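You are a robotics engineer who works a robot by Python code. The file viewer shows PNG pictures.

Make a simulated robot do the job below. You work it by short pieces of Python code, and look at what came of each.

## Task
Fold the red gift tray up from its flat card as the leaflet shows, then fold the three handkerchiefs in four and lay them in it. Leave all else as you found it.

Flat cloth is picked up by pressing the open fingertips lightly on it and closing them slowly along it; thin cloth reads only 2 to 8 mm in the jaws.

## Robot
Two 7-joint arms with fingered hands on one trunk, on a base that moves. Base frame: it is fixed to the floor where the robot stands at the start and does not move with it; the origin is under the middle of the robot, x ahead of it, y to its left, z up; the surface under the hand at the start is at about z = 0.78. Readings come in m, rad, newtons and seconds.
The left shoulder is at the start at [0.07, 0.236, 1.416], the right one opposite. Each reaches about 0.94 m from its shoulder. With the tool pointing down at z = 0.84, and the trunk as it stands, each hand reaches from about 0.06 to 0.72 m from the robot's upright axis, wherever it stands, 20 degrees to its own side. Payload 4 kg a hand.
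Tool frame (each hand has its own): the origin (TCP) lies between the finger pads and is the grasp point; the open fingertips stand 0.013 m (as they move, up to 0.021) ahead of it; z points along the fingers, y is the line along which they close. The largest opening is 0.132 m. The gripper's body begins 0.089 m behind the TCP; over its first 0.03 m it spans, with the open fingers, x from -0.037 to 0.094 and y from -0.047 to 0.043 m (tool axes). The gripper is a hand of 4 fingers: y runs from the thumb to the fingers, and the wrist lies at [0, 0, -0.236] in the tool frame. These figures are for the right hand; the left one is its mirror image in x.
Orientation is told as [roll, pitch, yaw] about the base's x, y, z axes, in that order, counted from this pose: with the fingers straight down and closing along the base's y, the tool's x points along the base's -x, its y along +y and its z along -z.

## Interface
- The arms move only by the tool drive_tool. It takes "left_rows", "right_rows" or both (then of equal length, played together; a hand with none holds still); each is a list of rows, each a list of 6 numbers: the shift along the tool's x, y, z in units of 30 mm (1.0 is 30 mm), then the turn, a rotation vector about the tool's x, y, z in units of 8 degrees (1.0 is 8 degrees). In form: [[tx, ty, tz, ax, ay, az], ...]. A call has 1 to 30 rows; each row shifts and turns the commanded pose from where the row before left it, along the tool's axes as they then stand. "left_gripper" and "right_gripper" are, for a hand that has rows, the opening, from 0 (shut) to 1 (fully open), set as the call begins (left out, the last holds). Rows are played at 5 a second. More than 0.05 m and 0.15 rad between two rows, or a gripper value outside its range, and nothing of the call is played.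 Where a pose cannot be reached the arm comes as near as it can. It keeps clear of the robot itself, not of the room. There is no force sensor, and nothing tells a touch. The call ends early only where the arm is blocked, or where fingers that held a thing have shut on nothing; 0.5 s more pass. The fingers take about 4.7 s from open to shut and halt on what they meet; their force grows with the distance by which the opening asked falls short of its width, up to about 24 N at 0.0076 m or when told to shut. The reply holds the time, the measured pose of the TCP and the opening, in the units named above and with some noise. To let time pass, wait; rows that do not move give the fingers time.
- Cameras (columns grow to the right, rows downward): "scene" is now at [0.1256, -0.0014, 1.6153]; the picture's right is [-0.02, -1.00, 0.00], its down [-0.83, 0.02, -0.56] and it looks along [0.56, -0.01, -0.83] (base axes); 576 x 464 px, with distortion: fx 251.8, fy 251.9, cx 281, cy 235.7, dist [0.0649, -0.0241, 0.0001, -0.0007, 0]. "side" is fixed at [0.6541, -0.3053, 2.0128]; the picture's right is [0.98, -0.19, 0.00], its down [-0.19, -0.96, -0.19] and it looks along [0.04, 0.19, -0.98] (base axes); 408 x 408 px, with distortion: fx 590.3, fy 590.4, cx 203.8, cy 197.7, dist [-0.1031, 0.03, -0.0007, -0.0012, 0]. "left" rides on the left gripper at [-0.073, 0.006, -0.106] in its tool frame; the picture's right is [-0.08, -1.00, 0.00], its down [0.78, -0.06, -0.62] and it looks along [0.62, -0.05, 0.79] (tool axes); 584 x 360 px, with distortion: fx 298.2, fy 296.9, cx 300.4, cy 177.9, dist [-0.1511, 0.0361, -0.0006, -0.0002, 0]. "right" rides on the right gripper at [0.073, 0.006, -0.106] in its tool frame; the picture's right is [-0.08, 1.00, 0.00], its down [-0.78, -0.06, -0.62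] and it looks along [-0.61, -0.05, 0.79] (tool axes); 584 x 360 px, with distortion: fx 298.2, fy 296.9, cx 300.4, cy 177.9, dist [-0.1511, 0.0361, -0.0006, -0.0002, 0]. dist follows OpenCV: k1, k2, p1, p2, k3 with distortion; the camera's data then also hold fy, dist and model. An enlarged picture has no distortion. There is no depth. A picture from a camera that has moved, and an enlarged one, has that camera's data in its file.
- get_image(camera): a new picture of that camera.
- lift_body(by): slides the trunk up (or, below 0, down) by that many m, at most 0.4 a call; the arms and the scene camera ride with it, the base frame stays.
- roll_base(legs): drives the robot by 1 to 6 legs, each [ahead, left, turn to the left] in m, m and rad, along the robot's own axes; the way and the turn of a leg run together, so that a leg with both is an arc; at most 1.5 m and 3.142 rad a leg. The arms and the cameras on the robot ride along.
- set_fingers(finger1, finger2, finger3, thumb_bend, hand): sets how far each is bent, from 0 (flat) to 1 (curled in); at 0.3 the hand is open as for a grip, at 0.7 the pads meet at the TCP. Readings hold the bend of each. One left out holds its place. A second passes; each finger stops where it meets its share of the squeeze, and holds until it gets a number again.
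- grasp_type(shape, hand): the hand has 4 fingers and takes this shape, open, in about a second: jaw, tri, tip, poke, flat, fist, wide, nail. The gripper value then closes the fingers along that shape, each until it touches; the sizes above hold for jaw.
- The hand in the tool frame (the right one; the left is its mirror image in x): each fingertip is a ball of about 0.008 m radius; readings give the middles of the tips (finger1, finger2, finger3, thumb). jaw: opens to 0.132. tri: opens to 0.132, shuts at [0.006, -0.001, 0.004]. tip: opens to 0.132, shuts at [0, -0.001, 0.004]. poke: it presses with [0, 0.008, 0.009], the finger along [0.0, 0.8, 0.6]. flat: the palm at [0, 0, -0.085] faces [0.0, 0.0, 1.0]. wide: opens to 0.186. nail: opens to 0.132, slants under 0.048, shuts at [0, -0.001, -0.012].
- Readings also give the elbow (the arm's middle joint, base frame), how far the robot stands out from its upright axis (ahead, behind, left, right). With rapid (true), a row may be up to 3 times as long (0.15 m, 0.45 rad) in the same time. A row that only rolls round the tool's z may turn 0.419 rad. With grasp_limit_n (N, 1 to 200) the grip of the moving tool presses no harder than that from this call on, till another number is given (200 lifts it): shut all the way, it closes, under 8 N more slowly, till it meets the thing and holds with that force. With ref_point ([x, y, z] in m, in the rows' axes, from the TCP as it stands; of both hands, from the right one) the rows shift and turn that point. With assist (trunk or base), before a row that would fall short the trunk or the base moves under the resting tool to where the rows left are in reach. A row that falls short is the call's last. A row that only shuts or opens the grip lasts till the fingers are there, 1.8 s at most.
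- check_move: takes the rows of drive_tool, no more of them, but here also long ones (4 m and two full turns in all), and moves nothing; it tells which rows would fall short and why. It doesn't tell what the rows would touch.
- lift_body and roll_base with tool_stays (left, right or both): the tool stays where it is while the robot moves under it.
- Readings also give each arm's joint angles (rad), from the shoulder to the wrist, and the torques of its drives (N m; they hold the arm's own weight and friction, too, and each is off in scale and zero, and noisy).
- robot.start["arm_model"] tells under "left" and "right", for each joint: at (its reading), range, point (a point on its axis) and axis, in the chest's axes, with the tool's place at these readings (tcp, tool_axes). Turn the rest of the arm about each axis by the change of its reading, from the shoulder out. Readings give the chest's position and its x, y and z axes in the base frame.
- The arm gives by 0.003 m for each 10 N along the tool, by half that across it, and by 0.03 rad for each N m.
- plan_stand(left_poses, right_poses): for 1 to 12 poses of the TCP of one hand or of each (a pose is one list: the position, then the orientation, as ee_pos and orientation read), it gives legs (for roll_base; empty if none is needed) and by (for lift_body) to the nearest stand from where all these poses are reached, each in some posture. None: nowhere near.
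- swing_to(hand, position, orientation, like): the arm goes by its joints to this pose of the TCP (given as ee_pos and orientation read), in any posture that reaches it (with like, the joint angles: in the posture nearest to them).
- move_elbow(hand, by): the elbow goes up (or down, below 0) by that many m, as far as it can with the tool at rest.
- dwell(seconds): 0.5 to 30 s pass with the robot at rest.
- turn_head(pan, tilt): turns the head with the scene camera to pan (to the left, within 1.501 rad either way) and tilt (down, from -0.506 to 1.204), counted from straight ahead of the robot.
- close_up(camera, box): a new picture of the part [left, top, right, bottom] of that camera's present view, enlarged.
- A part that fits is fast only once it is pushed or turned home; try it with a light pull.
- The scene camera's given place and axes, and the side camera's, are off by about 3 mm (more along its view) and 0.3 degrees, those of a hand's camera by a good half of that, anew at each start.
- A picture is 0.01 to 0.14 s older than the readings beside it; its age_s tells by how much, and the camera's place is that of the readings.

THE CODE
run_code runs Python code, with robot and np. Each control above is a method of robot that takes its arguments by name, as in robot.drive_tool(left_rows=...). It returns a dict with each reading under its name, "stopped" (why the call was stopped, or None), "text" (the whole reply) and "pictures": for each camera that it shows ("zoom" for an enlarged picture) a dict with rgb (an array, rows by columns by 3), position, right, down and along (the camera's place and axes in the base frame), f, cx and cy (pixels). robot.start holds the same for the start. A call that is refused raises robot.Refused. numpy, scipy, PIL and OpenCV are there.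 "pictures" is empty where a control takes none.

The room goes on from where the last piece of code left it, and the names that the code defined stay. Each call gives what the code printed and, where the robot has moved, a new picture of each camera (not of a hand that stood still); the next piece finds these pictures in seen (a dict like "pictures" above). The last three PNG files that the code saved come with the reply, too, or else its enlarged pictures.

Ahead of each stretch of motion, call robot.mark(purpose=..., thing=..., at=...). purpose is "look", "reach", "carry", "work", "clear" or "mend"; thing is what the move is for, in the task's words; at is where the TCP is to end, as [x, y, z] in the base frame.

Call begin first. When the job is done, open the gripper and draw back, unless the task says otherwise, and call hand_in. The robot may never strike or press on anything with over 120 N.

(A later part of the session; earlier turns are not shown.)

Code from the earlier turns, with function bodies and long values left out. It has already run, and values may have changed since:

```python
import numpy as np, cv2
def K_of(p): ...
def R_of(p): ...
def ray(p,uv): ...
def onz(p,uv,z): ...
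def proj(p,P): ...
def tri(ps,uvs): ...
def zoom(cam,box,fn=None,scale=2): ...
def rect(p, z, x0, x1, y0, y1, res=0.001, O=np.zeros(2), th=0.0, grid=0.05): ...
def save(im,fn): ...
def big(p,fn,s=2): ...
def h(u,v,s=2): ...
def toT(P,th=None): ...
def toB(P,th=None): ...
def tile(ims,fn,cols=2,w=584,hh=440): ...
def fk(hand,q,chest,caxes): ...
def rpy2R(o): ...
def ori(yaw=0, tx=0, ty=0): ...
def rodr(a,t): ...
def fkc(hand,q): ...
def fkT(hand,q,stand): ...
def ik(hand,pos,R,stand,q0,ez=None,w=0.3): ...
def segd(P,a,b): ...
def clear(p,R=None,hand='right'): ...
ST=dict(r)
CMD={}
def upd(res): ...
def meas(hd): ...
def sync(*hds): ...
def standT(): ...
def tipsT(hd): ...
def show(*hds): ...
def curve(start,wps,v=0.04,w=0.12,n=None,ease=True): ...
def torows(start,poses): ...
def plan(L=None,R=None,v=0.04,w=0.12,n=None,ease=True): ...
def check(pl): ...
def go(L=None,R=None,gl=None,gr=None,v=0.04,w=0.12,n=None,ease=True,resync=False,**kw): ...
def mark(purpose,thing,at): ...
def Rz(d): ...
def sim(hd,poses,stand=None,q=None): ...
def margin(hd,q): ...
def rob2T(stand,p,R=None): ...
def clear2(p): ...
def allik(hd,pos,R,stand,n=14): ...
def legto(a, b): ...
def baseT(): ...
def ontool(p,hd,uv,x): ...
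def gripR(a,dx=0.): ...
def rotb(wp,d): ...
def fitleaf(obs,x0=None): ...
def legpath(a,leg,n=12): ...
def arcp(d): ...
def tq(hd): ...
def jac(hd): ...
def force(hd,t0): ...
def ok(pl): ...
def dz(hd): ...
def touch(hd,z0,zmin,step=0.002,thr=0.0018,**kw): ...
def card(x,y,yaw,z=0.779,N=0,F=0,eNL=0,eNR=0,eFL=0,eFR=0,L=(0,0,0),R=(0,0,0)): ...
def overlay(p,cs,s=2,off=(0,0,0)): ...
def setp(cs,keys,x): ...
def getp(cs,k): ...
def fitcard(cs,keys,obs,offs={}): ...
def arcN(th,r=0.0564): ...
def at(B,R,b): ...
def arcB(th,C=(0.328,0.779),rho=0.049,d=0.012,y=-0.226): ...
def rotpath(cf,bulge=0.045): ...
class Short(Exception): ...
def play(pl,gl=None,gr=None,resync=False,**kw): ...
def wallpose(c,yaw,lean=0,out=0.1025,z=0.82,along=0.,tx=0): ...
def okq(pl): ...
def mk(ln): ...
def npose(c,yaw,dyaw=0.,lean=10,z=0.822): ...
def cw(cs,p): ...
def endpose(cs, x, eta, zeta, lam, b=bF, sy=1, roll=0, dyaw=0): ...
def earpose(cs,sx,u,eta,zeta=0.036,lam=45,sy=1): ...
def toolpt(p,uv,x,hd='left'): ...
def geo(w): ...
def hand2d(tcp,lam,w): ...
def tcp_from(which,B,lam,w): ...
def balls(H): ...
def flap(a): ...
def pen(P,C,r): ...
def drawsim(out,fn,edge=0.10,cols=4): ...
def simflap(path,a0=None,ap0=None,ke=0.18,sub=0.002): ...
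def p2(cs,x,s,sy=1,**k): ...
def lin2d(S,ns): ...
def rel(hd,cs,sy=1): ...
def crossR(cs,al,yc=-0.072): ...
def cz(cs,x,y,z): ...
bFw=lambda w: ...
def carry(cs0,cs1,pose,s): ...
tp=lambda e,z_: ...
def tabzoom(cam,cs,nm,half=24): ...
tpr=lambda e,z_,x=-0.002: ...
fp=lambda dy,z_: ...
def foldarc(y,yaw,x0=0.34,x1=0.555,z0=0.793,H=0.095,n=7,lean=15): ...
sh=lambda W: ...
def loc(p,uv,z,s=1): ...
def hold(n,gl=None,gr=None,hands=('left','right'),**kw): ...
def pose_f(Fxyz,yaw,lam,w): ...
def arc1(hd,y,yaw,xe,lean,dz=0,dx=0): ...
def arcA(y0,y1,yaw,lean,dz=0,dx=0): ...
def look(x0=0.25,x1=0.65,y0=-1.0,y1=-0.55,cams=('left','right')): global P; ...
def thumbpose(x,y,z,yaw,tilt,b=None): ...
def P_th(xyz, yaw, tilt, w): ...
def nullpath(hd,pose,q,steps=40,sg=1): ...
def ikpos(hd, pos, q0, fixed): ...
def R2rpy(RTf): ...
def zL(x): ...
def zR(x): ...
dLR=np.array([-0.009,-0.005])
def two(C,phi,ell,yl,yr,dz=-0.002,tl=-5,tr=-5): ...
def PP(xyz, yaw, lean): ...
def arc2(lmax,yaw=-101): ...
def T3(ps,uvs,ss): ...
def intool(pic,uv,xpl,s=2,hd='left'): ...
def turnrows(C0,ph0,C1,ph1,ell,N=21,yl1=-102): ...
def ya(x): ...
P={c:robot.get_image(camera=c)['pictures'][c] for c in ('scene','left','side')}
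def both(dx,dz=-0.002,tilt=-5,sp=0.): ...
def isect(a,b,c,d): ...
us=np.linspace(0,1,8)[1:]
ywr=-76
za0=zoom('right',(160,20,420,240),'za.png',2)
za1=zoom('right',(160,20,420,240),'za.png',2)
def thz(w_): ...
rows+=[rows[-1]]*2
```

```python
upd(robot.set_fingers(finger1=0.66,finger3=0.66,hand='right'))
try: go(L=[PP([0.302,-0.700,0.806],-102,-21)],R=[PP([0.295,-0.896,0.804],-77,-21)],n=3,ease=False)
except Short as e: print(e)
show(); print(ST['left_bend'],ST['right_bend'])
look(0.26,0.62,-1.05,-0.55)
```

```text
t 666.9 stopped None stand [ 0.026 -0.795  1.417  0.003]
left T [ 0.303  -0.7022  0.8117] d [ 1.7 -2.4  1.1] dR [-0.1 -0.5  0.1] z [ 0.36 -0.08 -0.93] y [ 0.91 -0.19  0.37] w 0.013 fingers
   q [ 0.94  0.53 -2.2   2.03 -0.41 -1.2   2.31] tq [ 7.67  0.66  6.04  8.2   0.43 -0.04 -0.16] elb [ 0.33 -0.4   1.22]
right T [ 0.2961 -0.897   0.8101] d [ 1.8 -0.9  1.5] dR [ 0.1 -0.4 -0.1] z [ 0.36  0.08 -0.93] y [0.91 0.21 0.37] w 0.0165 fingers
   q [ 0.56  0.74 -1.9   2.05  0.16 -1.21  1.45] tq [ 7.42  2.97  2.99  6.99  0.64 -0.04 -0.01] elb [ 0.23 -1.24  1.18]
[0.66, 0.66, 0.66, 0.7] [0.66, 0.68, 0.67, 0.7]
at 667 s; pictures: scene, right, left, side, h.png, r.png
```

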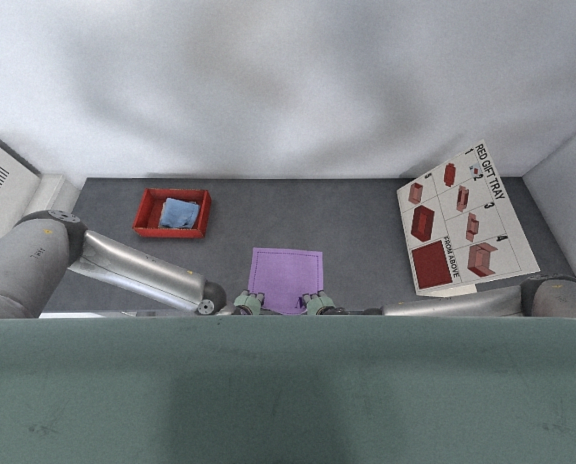

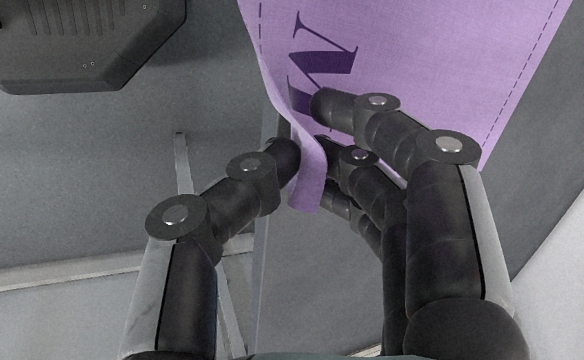

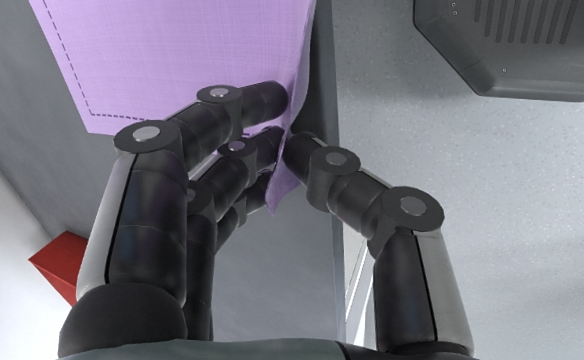

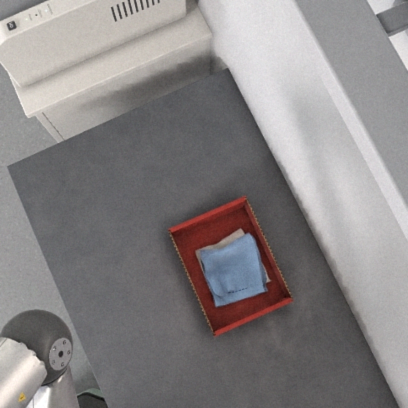

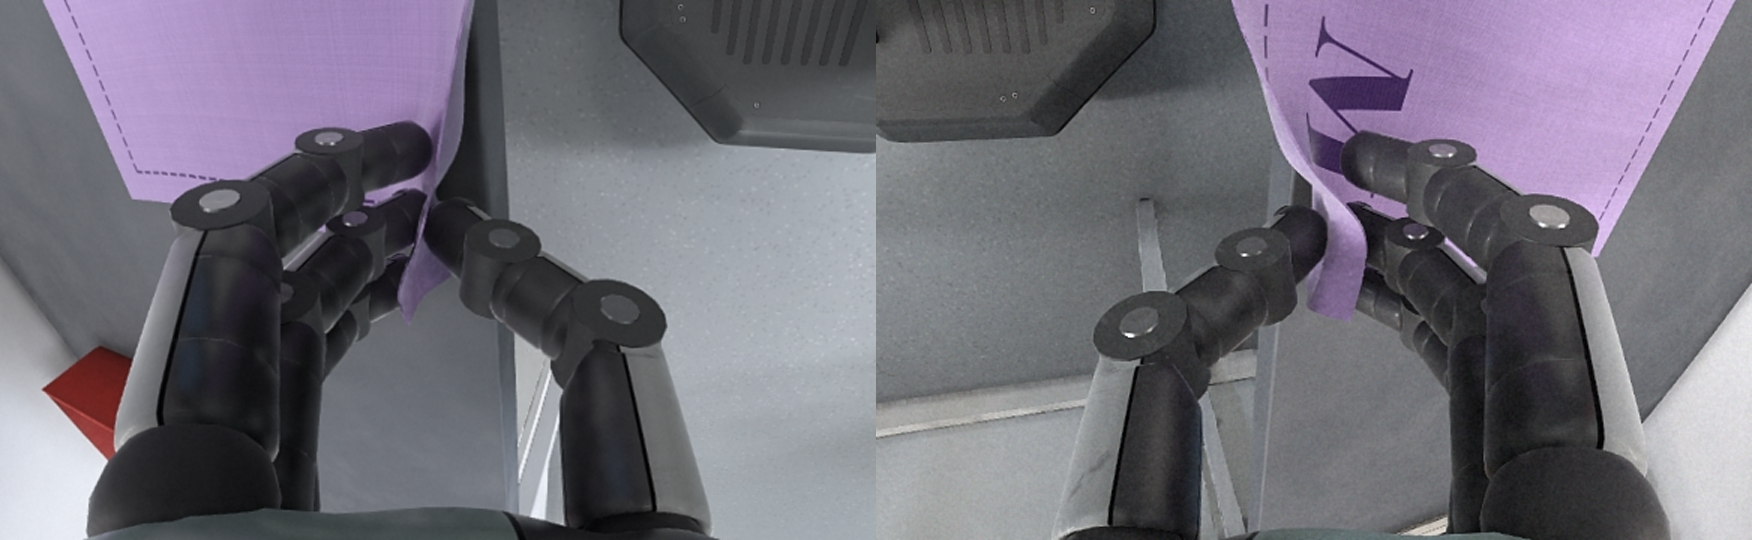

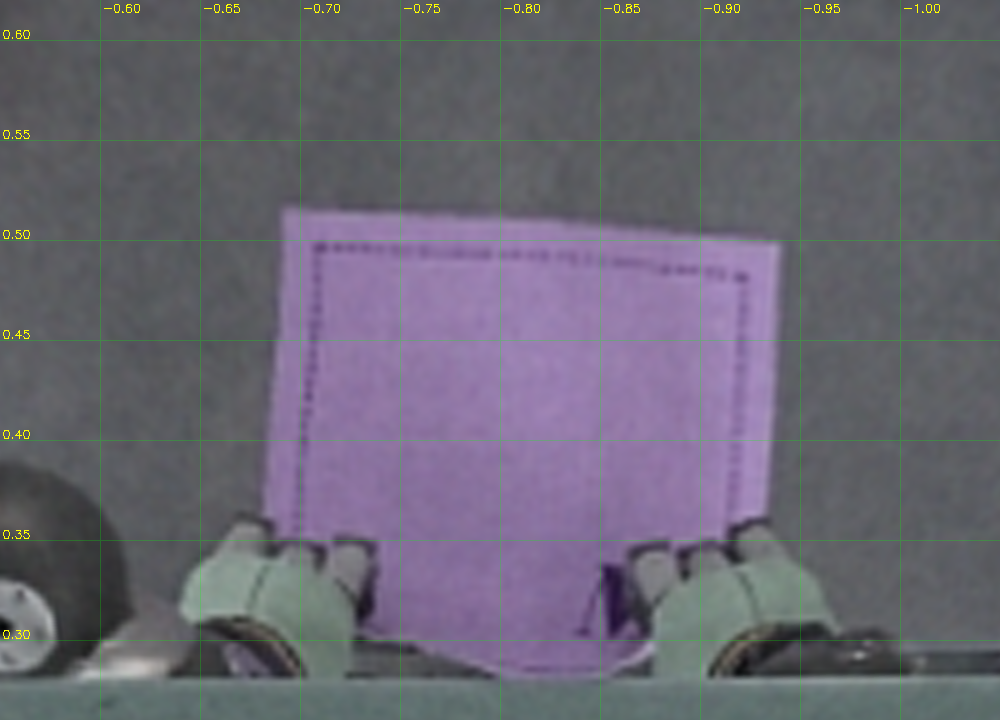

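```python
mark('work','purple handkerchief',(0.41,-0.81,0.882))
WL=[PP([0.307,-0.698,0.838],-100,-15),PP([0.335,-0.699,0.871],-97,-5),PP([0.385,-0.702,0.885],-94,8),PP([0.414,-0.704,0.884],-93,16)]
WR=[PP([0.299,-0.900,0.833],-80,-15),PP([0.323,-0.904,0.863],-83,-5),PP([0.369,-0.908,0.876],-86,8),PP([0.396,-0.911,0.875],-87,16)]
pl=plan(L=WL,R=WR,v=0.016,w=0.09); print(len(pl['left']),okq(pl))
try: play(pl)
except Short as e: print(e)
show(); print(ST['left_bend'],ST['right_bend'])
look(0.26,0.62,-1.05,-0.55); zs=zoom('scene',(215,215,355,325),'z.png',2)
```

```text
11 (True, '')
t 670.6 stopped None stand [ 0.029 -0.794  1.418  0.003]
left T [ 0.4178 -0.7065  0.8896] d [ 1.6 -2.4  1.5] dR [-0.  -0.1  0.1] z [-0.27  0.01 -0.96] y [ 0.96 -0.05 -0.27] w 0.0125 fingers
   q [ 1.21  0.36 -1.78  1.56 -1.34 -0.09  2.72] tq [12.75 -0.26  9.16  3.3  -0.55  0.25 -0.06] elb [ 0.4  -0.47  1.29]
right T [ 0.3995 -0.9118  0.8817] d [ 1.3 -0.9  2.6] dR [-0.2 -0.4 -0.4] z [-0.27 -0.02 -0.96] y [ 0.96  0.04 -0.27] w 0.0162 fingers
   q [ 1.22  0.45 -1.84  1.66 -1.28 -0.1   2.74] tq [16.83  0.87  6.84  2.   -0.39  0.11 -0.03] elb [ 0.4  -1.15  1.3 ]
[0.66, 0.66, 0.66, 0.7] [0.66, 0.68, 0.67, 0.7]
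at 671 s; pictures: scene, right, left, side, h.png, r.png, z.png
```

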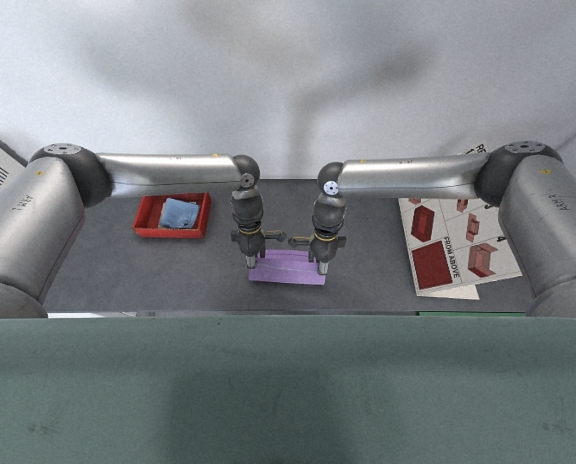

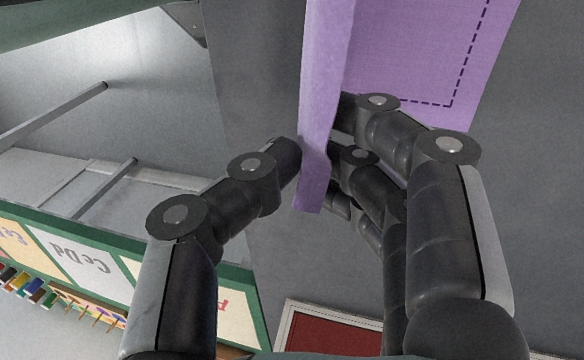

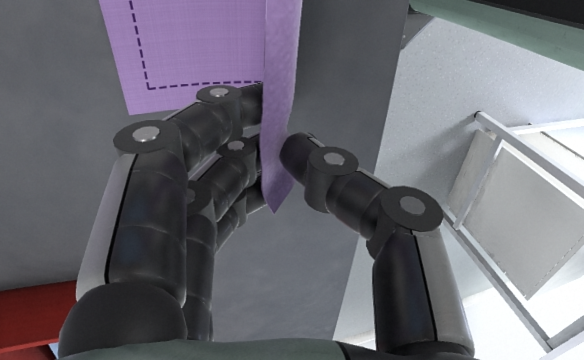

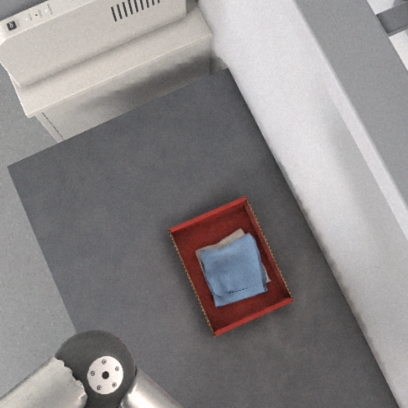

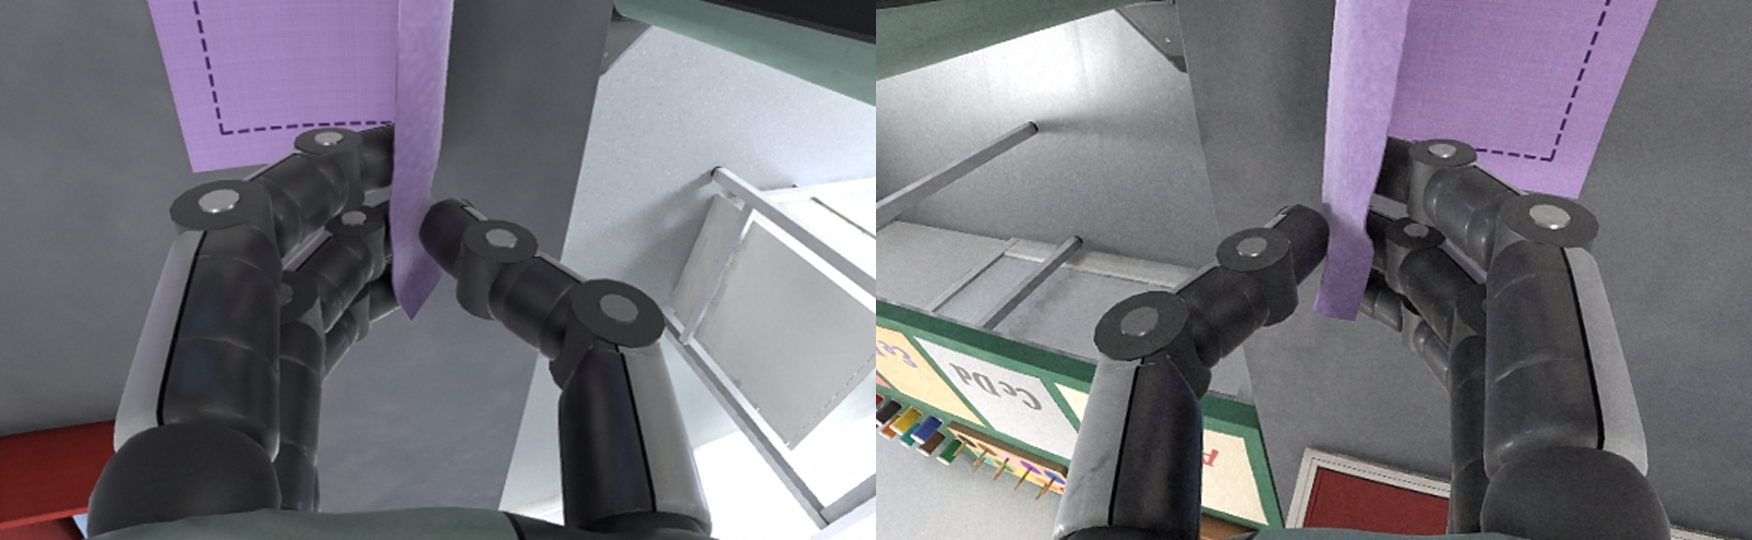

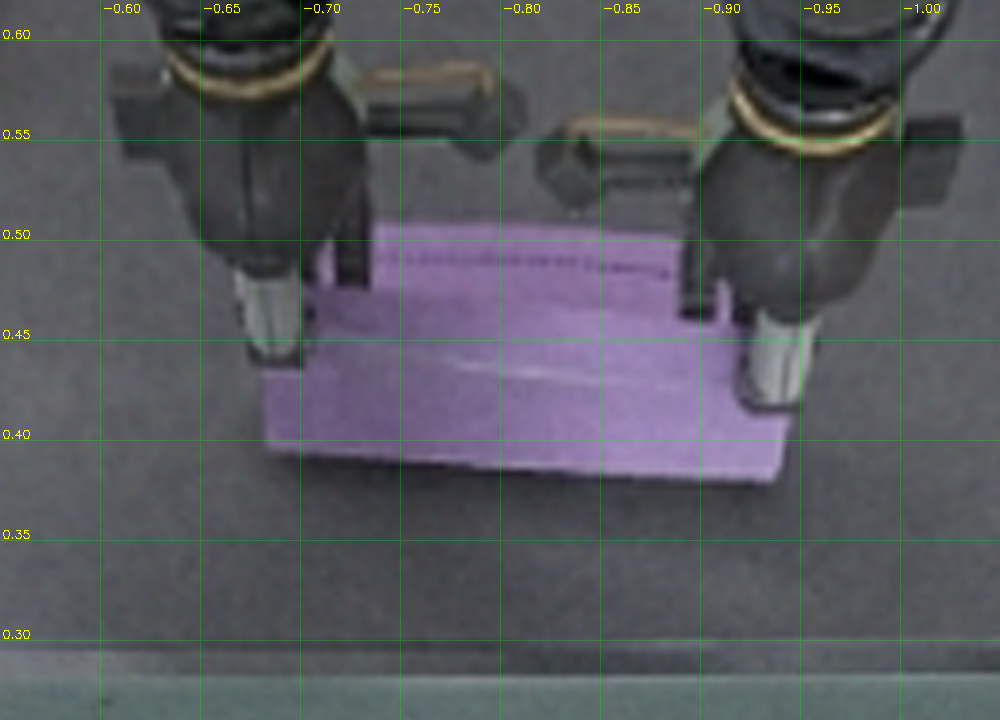

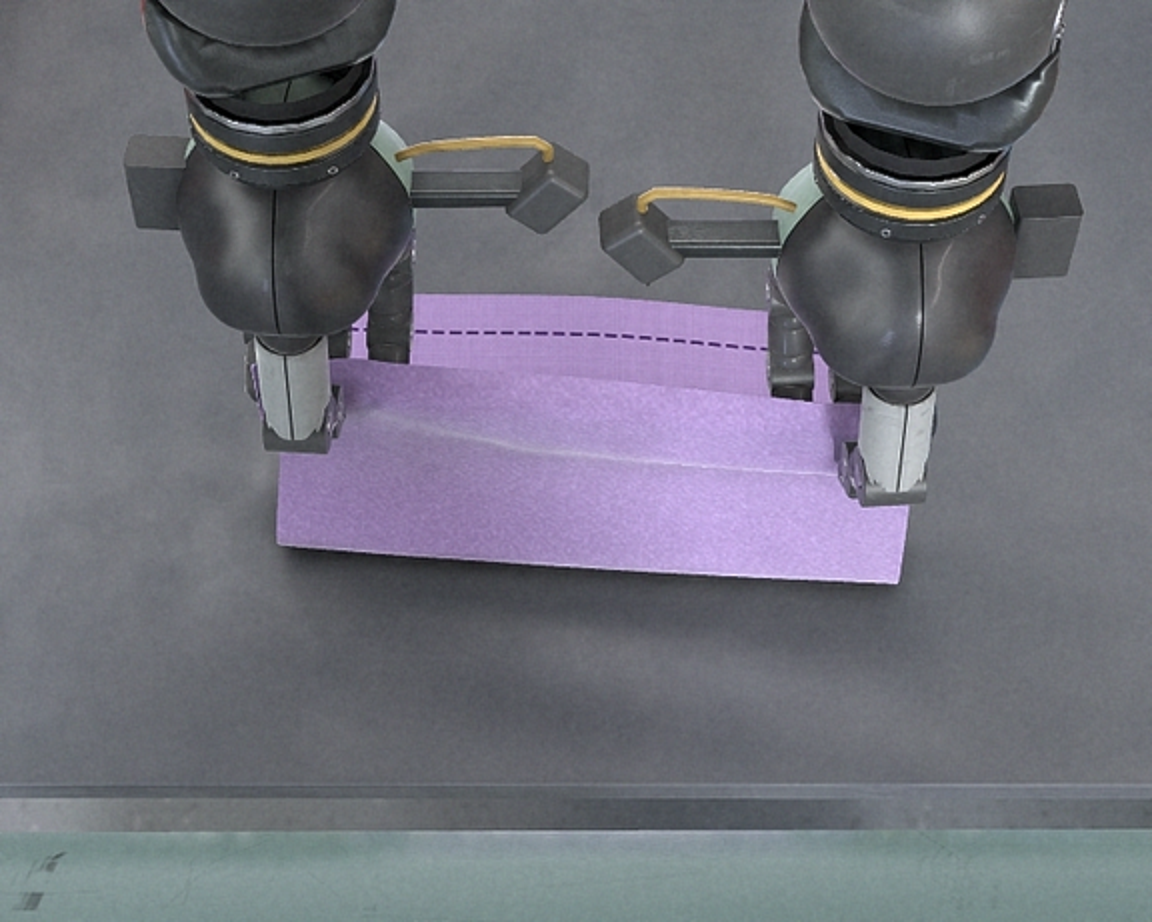

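```python
fL=loc(P['left'],(192,171),0.780,1.5); fR=loc(P['right'],(1579-876,198),0.7765,1.5); print(fL,fR)
st=standT()
r=upd(robot.roll_base(legs=[legto((st[0],st[1],st[3]),(0.11,-0.80,0.0))],tool_stays='both')); print(r['stopped']); sync()
show()
kL=fL[0]-0.004+0.78; kR=fR[0]-0.008+0.7765
yLf=fL[1]-0.0235; yRf=fR[1]+0.0245; print(yLf,yRf)
WL=[PP([kL-0.872,-0.707,0.872],-93,19),PP([kL-0.85,-0.7085,0.85],-93,25),PP([kL-0.828,(yLf-0.7085)/2,0.828],-92,31),PP([kL-0.807,yLf,0.807],-92,35)]
WR=[PP([kR-0.866,-0.913,0.866],-88,19),PP([kR-0.845,-0.9145,0.845],-90,25),PP([kR-0.824,(yRf-0.9145)/2,0.824],-92,31),PP([kR-0.804,yRf,0.804],-93,35)]
print([np.round(w_[0],3) for w_ in WL],[np.round(w_[0],3) for w_ in WR])
pl=plan(L=WL,R=WR,v=0.013,w=0.08); print(len(pl['left']),okq(pl))
```

```text
[ 0.5138 -0.6877  0.78  ] [ 0.4948 -0.9439  0.7765]
None
t 673.2 stopped None stand [ 0.11  -0.8    1.418  0.003]
left T [ 0.4178 -0.7049  0.8886] d [0. 0. 0.] dR [0. 0. 0.] z [-0.27  0.02 -0.96] y [ 0.96 -0.05 -0.27] w 0.0125 fingers
   q [ 1.13  0.44 -1.78  1.84 -1.35 -0.22  2.9 ] tq [11.2   0.81  8.84  4.84 -0.54  0.26 -0.13] elb [ 0.47 -0.44  1.27]
right T [ 0.3998 -0.9106  0.8815] d [0. 0. 0.] dR [0. 0. 0.] z [-0.27 -0.02 -0.96] y [ 0.96  0.05 -0.27] w 0.0162 fingers
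   q [ 1.15  0.49 -1.85  1.9  -1.29 -0.25  2.92] tq [15.49  1.36  6.07  3.37 -0.63  0.16  0.05] elb [ 0.46 -1.17  1.28]
-0.7112448653324118 -0.9194043618501904
[array([ 0.42 , -0.707,  0.876]), array([ 0.443, -0.709,  0.854]), array([ 0.465, -0.71 ,  0.831]), array([ 0.486, -0.711,  0.81 ])] [array([ 0.4  , -0.913,  0.87 ]), array([ 0.421, -0.914,  0.849]), array([ 0.442, -0.917,  0.827]), array([ 0.463, -0.92 ,  0.807])]
10 (True, '')
at 673 s; pictures: scene, side
```

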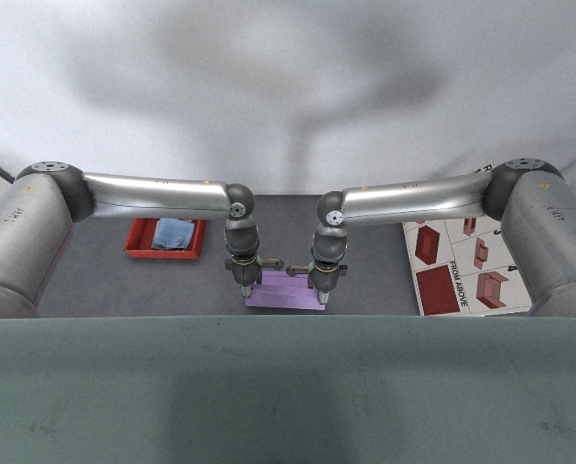

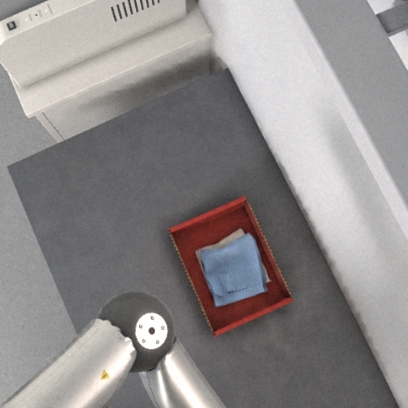

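```python
mark('work','purple handkerchief',(0.475,-0.815,0.81))
try: play(pl)
except Short as e: print(e)
show(); print(ST['left_bend'],ST['right_bend'])
look(0.3,0.62,-1.05,-0.55); zs=zoom('scene',(225,235,345,325),'z.png',2)
```

```text
t 675.9 stopped None stand [ 0.11  -0.8    1.417  0.003]
left T [ 0.4863 -0.7124  0.8102] d [ 0.1 -1.   0.1] dR [-0.  -0.1  0. ] z [-0.57  0.02 -0.82] y [ 0.82 -0.03 -0.57] w 0.0125 fingers
   q [ 1.14  0.01 -2.12  0.84 -1.28  0.48  2.38] tq [14.28 -0.6   5.6  -0.76 -1.04  0.2  -0.17] elb [ 0.48 -0.59  1.26]
right T [ 0.4618 -0.919   0.8068] d [-0.9  0.5 -0.3] dR [0.2 0.2 0.1] z [-0.58  0.03 -0.82] y [ 0.82 -0.04 -0.58] w 0.0162 fingers
   q [ 1.1   0.21 -1.98  1.04 -1.28  0.33  2.46] tq [18.86  0.58  4.61  0.32 -1.17  0.07 -0.06] elb [ 0.48 -1.08  1.25]
[0.66, 0.66, 0.66, 0.7] [0.66, 0.68, 0.67, 0.7]
at 676 s; pictures: scene, right, left, side, h.png, r.png, z.png
```

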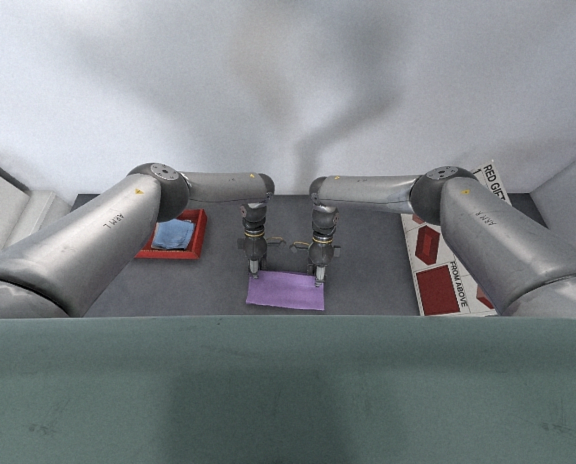

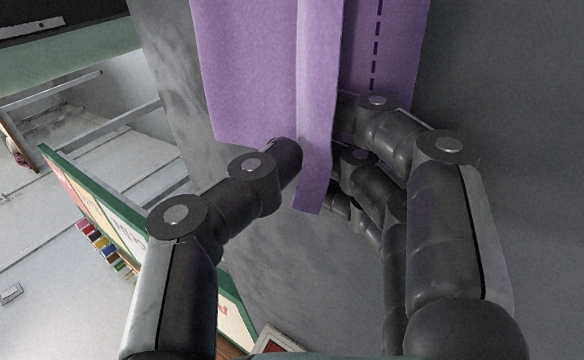

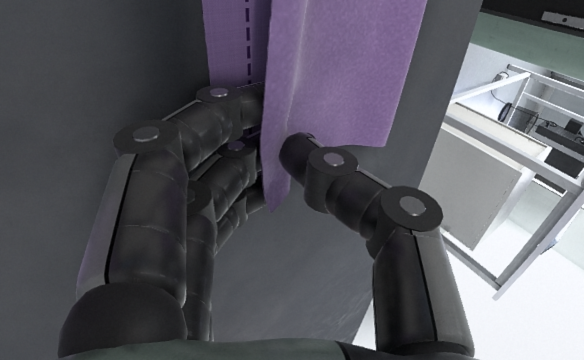

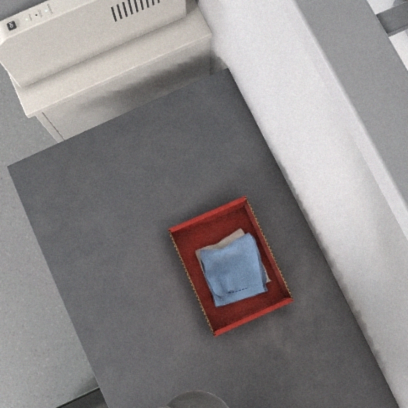

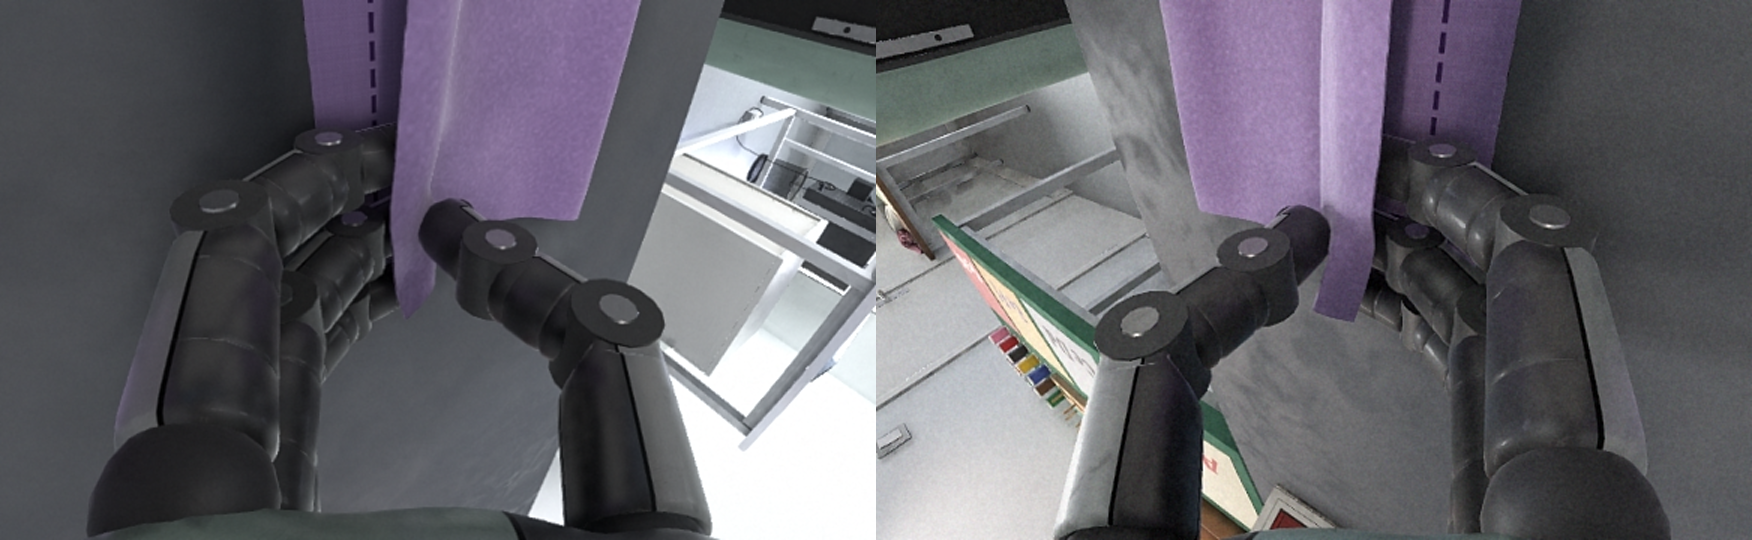

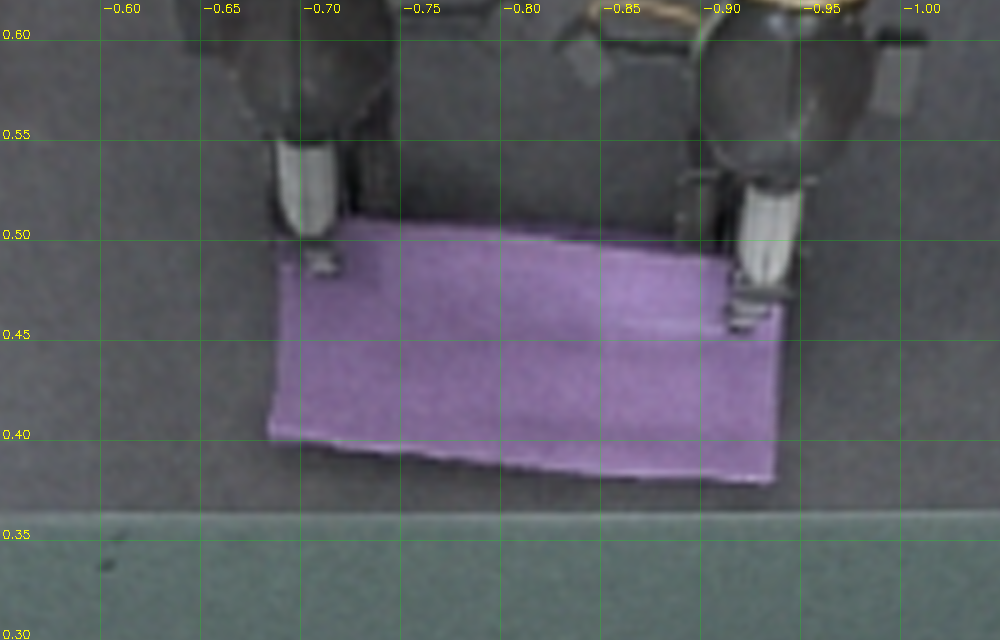

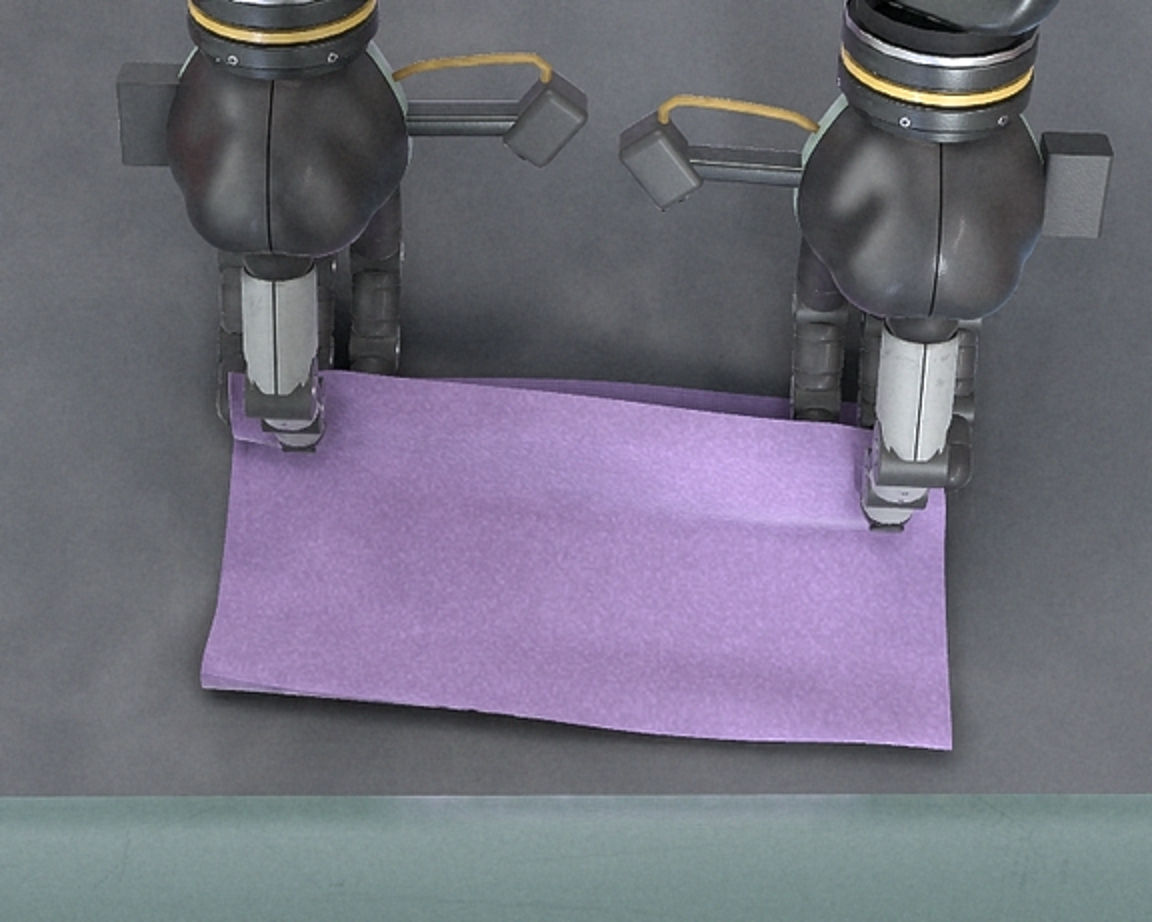

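```python
aL=curve(CMD['left'],[PP([0.505,-0.711,0.812],-92,27)],n=8,ease=False); aR=curve(CMD['right'],[PP([0.485,-0.921,0.809],-93,27)],n=8,ease=False)
bL=curve(aL[-1],[PP([0.513,-0.706,0.835],-93,18),PP([0.51,-0.675,0.865],-115,3)],n=7); bR=curve(aR[-1],[PP([0.495,-0.926,0.832],-92,18),PP([0.50,-0.955,0.865],-65,3)],n=7)
pl={'left':aL+bL,'right':aR+bR}; print(okq(pl))
mark('clear','purple handkerchief',(0.5,-0.81,0.865))
try: play(pl,gl=0.05/0.132,gr=0.05/0.132)
except Short as e: print(e)
show()
look(0.3,0.62,-1.05,-0.55); zs=zoom('scene',(225,235,345,325),'z.png',2)
```

```text
(True, '')
t 679.5 stopped None stand [ 0.109 -0.8    1.418  0.003]
left T [ 0.5103 -0.6757  0.8706] d [-0.8 -0.2  1.2] dR [ 0.1 -0.1 -0.2] z [-0.05  0.02 -1.  ] y [ 0.9  -0.43 -0.05] w 0.0496 jaw
   q [ 1.36  0.43 -2.08  1.77 -1.05 -0.26  2.44] tq [12.88  0.26  9.35  3.06  0.05  0.09 -0.15] elb [ 0.49 -0.44  1.33]
right T [ 0.5004 -0.9545  0.8696] d [-0.8  0.   0.2] dR [-0.2  0.  -0.1] z [-0.05 -0.03 -1.  ] y [ 0.91  0.42 -0.05] w 0.0493 jaw
   q [ 1.3   0.55 -2.    1.82 -1.1  -0.33  2.38] tq [17.1   0.78  6.76  2.43  0.01  0.01 -0.02] elb [ 0.47 -1.19  1.32]
at 679 s; pictures: scene, right, left, side, h.png, r.png, z.png
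```

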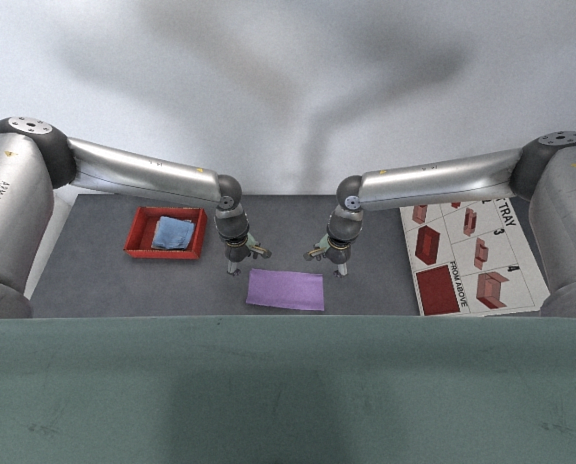

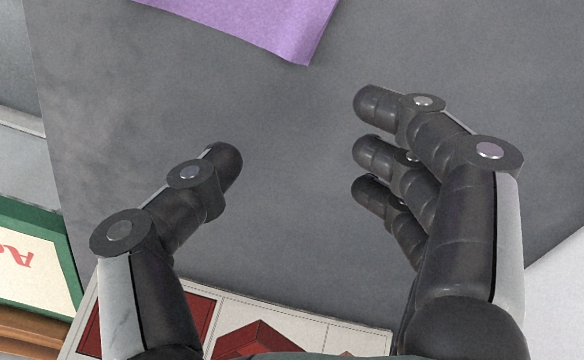

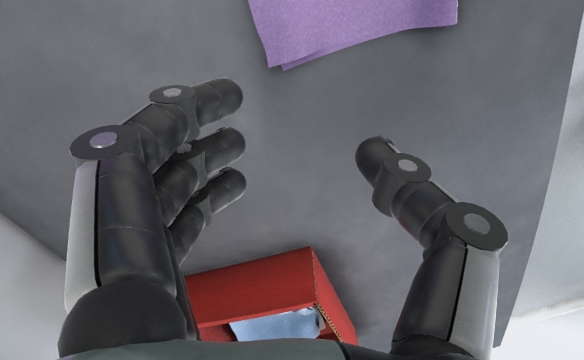

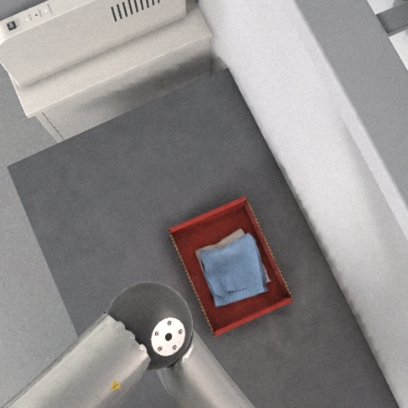

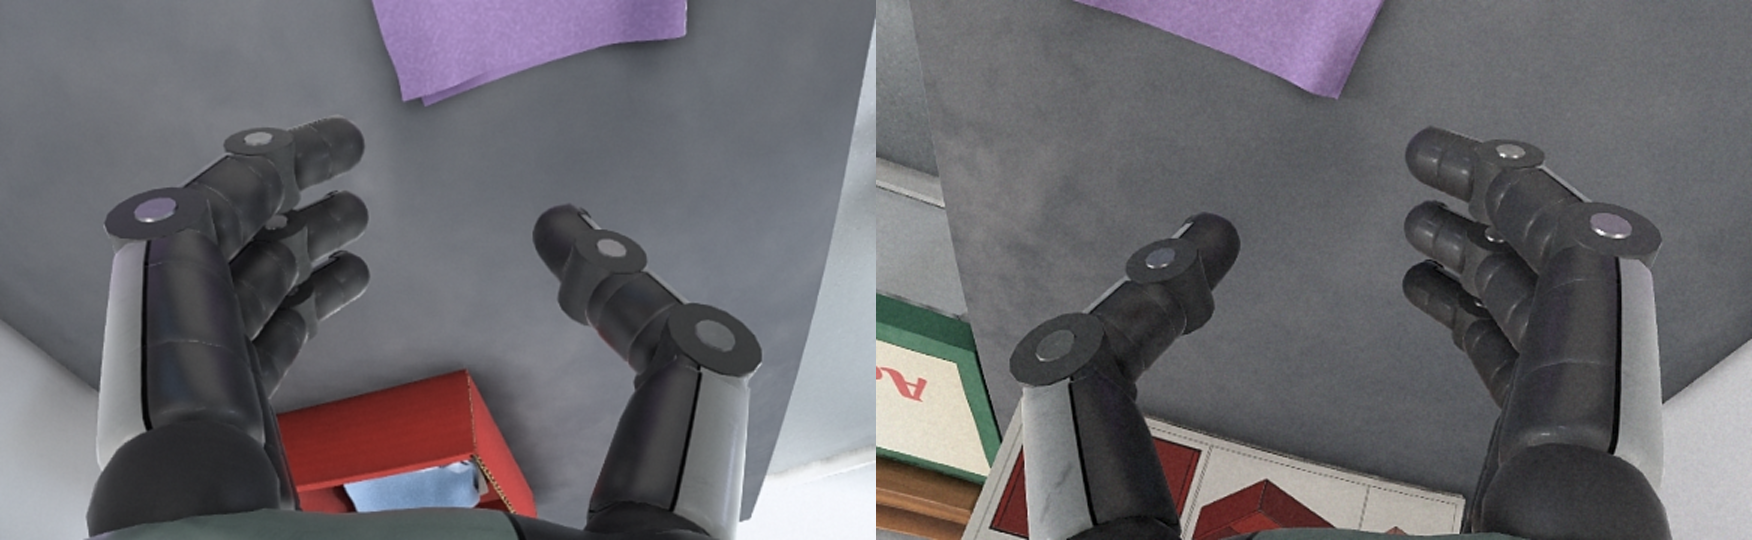

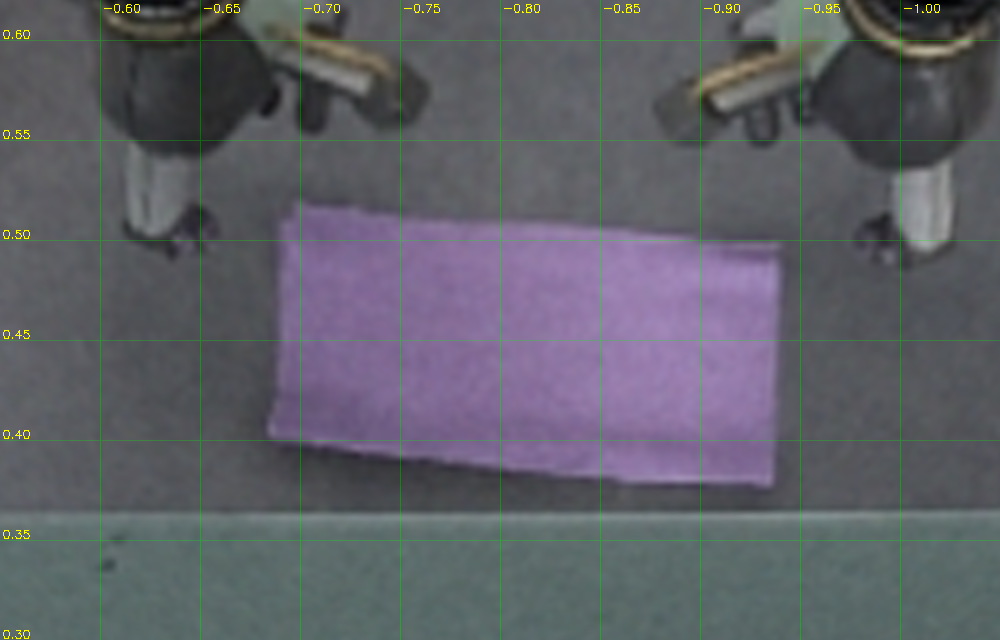

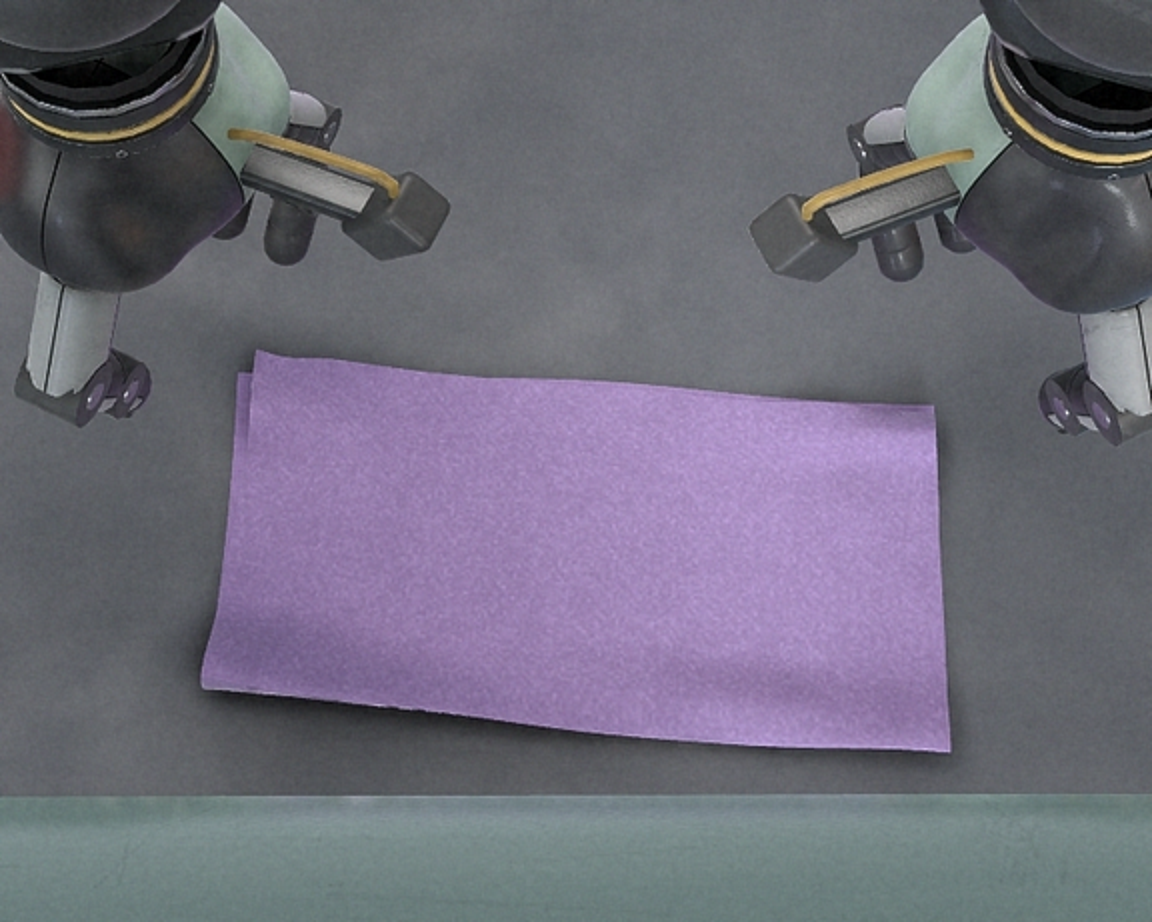

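```python
for nm,uv,zz in (('BL',(425,106),0.780),('TL',(403,101),0.786),('foldL',(686,36),0.786),('midL',(545,65),0.783)): print(nm,np.round(loc(P['left'],uv,zz,1.5),4))
for nm,uv,zz in (('BR',(1338-876,97),0.7765),('nearR',(1080-876,2),0.783),('midR',(1210-876,50),0.779)): print(nm,np.round(loc(P['right'],uv,zz,1.5),4))
mL=loc(P['left'],(545,65),0.783,1.5); mR=loc(P['right'],(1210-876,50),0.779,1.5)
FL=np.array([0.4565,mL[1]-0.030]); FR=np.array([0.4365,mR[1]+0.028])-dLR
C0=(FL+FR)/2; dd=FL-FR; ell=np.linalg.norm(dd); ph0=np.degrees(np.arctan2(-dd[0],dd[1])); print(C0,ell,ph0)
```

```text
BL [ 0.5137 -0.6869  0.78  ]
TL [ 0.5208 -0.6943  0.786 ]
foldL [ 0.3988 -0.6792  0.786 ]
midL [ 0.4593 -0.6861  0.783 ]
BR [ 0.4948 -0.9436  0.7765]
nearR [ 0.3804 -0.9397  0.783 ]
midR [ 0.4366 -0.9428  0.779 ]
[ 0.451 -0.813] 0.1940522431522963 -3.2495970321195684
at 679 s; pictures: none, as the robot has not moved
```

```python
mark('reach','purple handkerchief',(0.45,-0.81,0.79))
st=standT()
upd(robot.roll_base(legs=[legto((st[0],st[1],st[3]),(0.028,-0.797,0))])); sync()
Sh=two(C0,ph0,ell,ph0-180,ph0,dz=0.025); Sm=two(C0,ph0,ell,ph0-180,ph0,dz=0.004); S0=two(C0,ph0,ell,ph0-180,ph0,dz=-0.0025)
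pl=plan(L=[Sh[0],Sm[0]],R=[Sh[1],Sm[1]],v=0.018,w=0.14)
pl['left']+=[S0[0]]*2; pl['right']+=[S0[1]]*2
print(len(pl['left']),okq(pl))
try: play(pl,gl=0.04/0.132,gr=0.035/0.132,grasp_limit_n=200)
except Short as e: print(e)
show(); print(np.round(tipsT('left'),4),np.round(tipsT('right'),4))
look(0.28,0.62,-1.05,-0.55)
```

```text
13 (True, '')
t 684.2 stopped None stand [ 0.028 -0.797  1.418 -0.002]
left T [ 0.4593 -0.6904  0.7962] d [ 1.3 -1.3  2.1] dR [-0.4 -0.1 -0.1] z [ 0.01  0.08 -1.  ] y [-0.06 -1.   -0.08] w 0.0397 jaw
   q [ 1.24  0.25 -2.16  1.46 -0.95 -0.28  1.18] tq [11.09  0.08  6.32  0.87  0.01  0.06 -0.12] elb [ 0.41 -0.5   1.29]
right T [ 0.4373 -0.9383  0.7928] d [2.2 1.  1.1] dR [0.3 0.1 0.2] z [-0.01 -0.08 -1.  ] y [ 0.05  1.   -0.08] w 0.036 jaw
   q [ 1.24  0.34 -2.18  1.55 -0.92 -0.32  1.27] tq [15.04  0.6   4.14  1.16 -0.1   0.04 -0.07] elb [ 0.41 -1.12  1.29]
[[ 0.4338 -0.7154  0.7881]
 [ 0.4584 -0.7168  0.7886]
 [ 0.4803 -0.7181  0.7895]
 [ 0.461  -0.661   0.7951]] [[ 0.4155 -0.9125  0.7866]
 [ 0.4394 -0.9147  0.7849]
 [ 0.4619 -0.9157  0.7862]
 [ 0.4356 -0.9656  0.7921]]
at 684 s; pictures: scene, right, left, side, h.png, r.png
```

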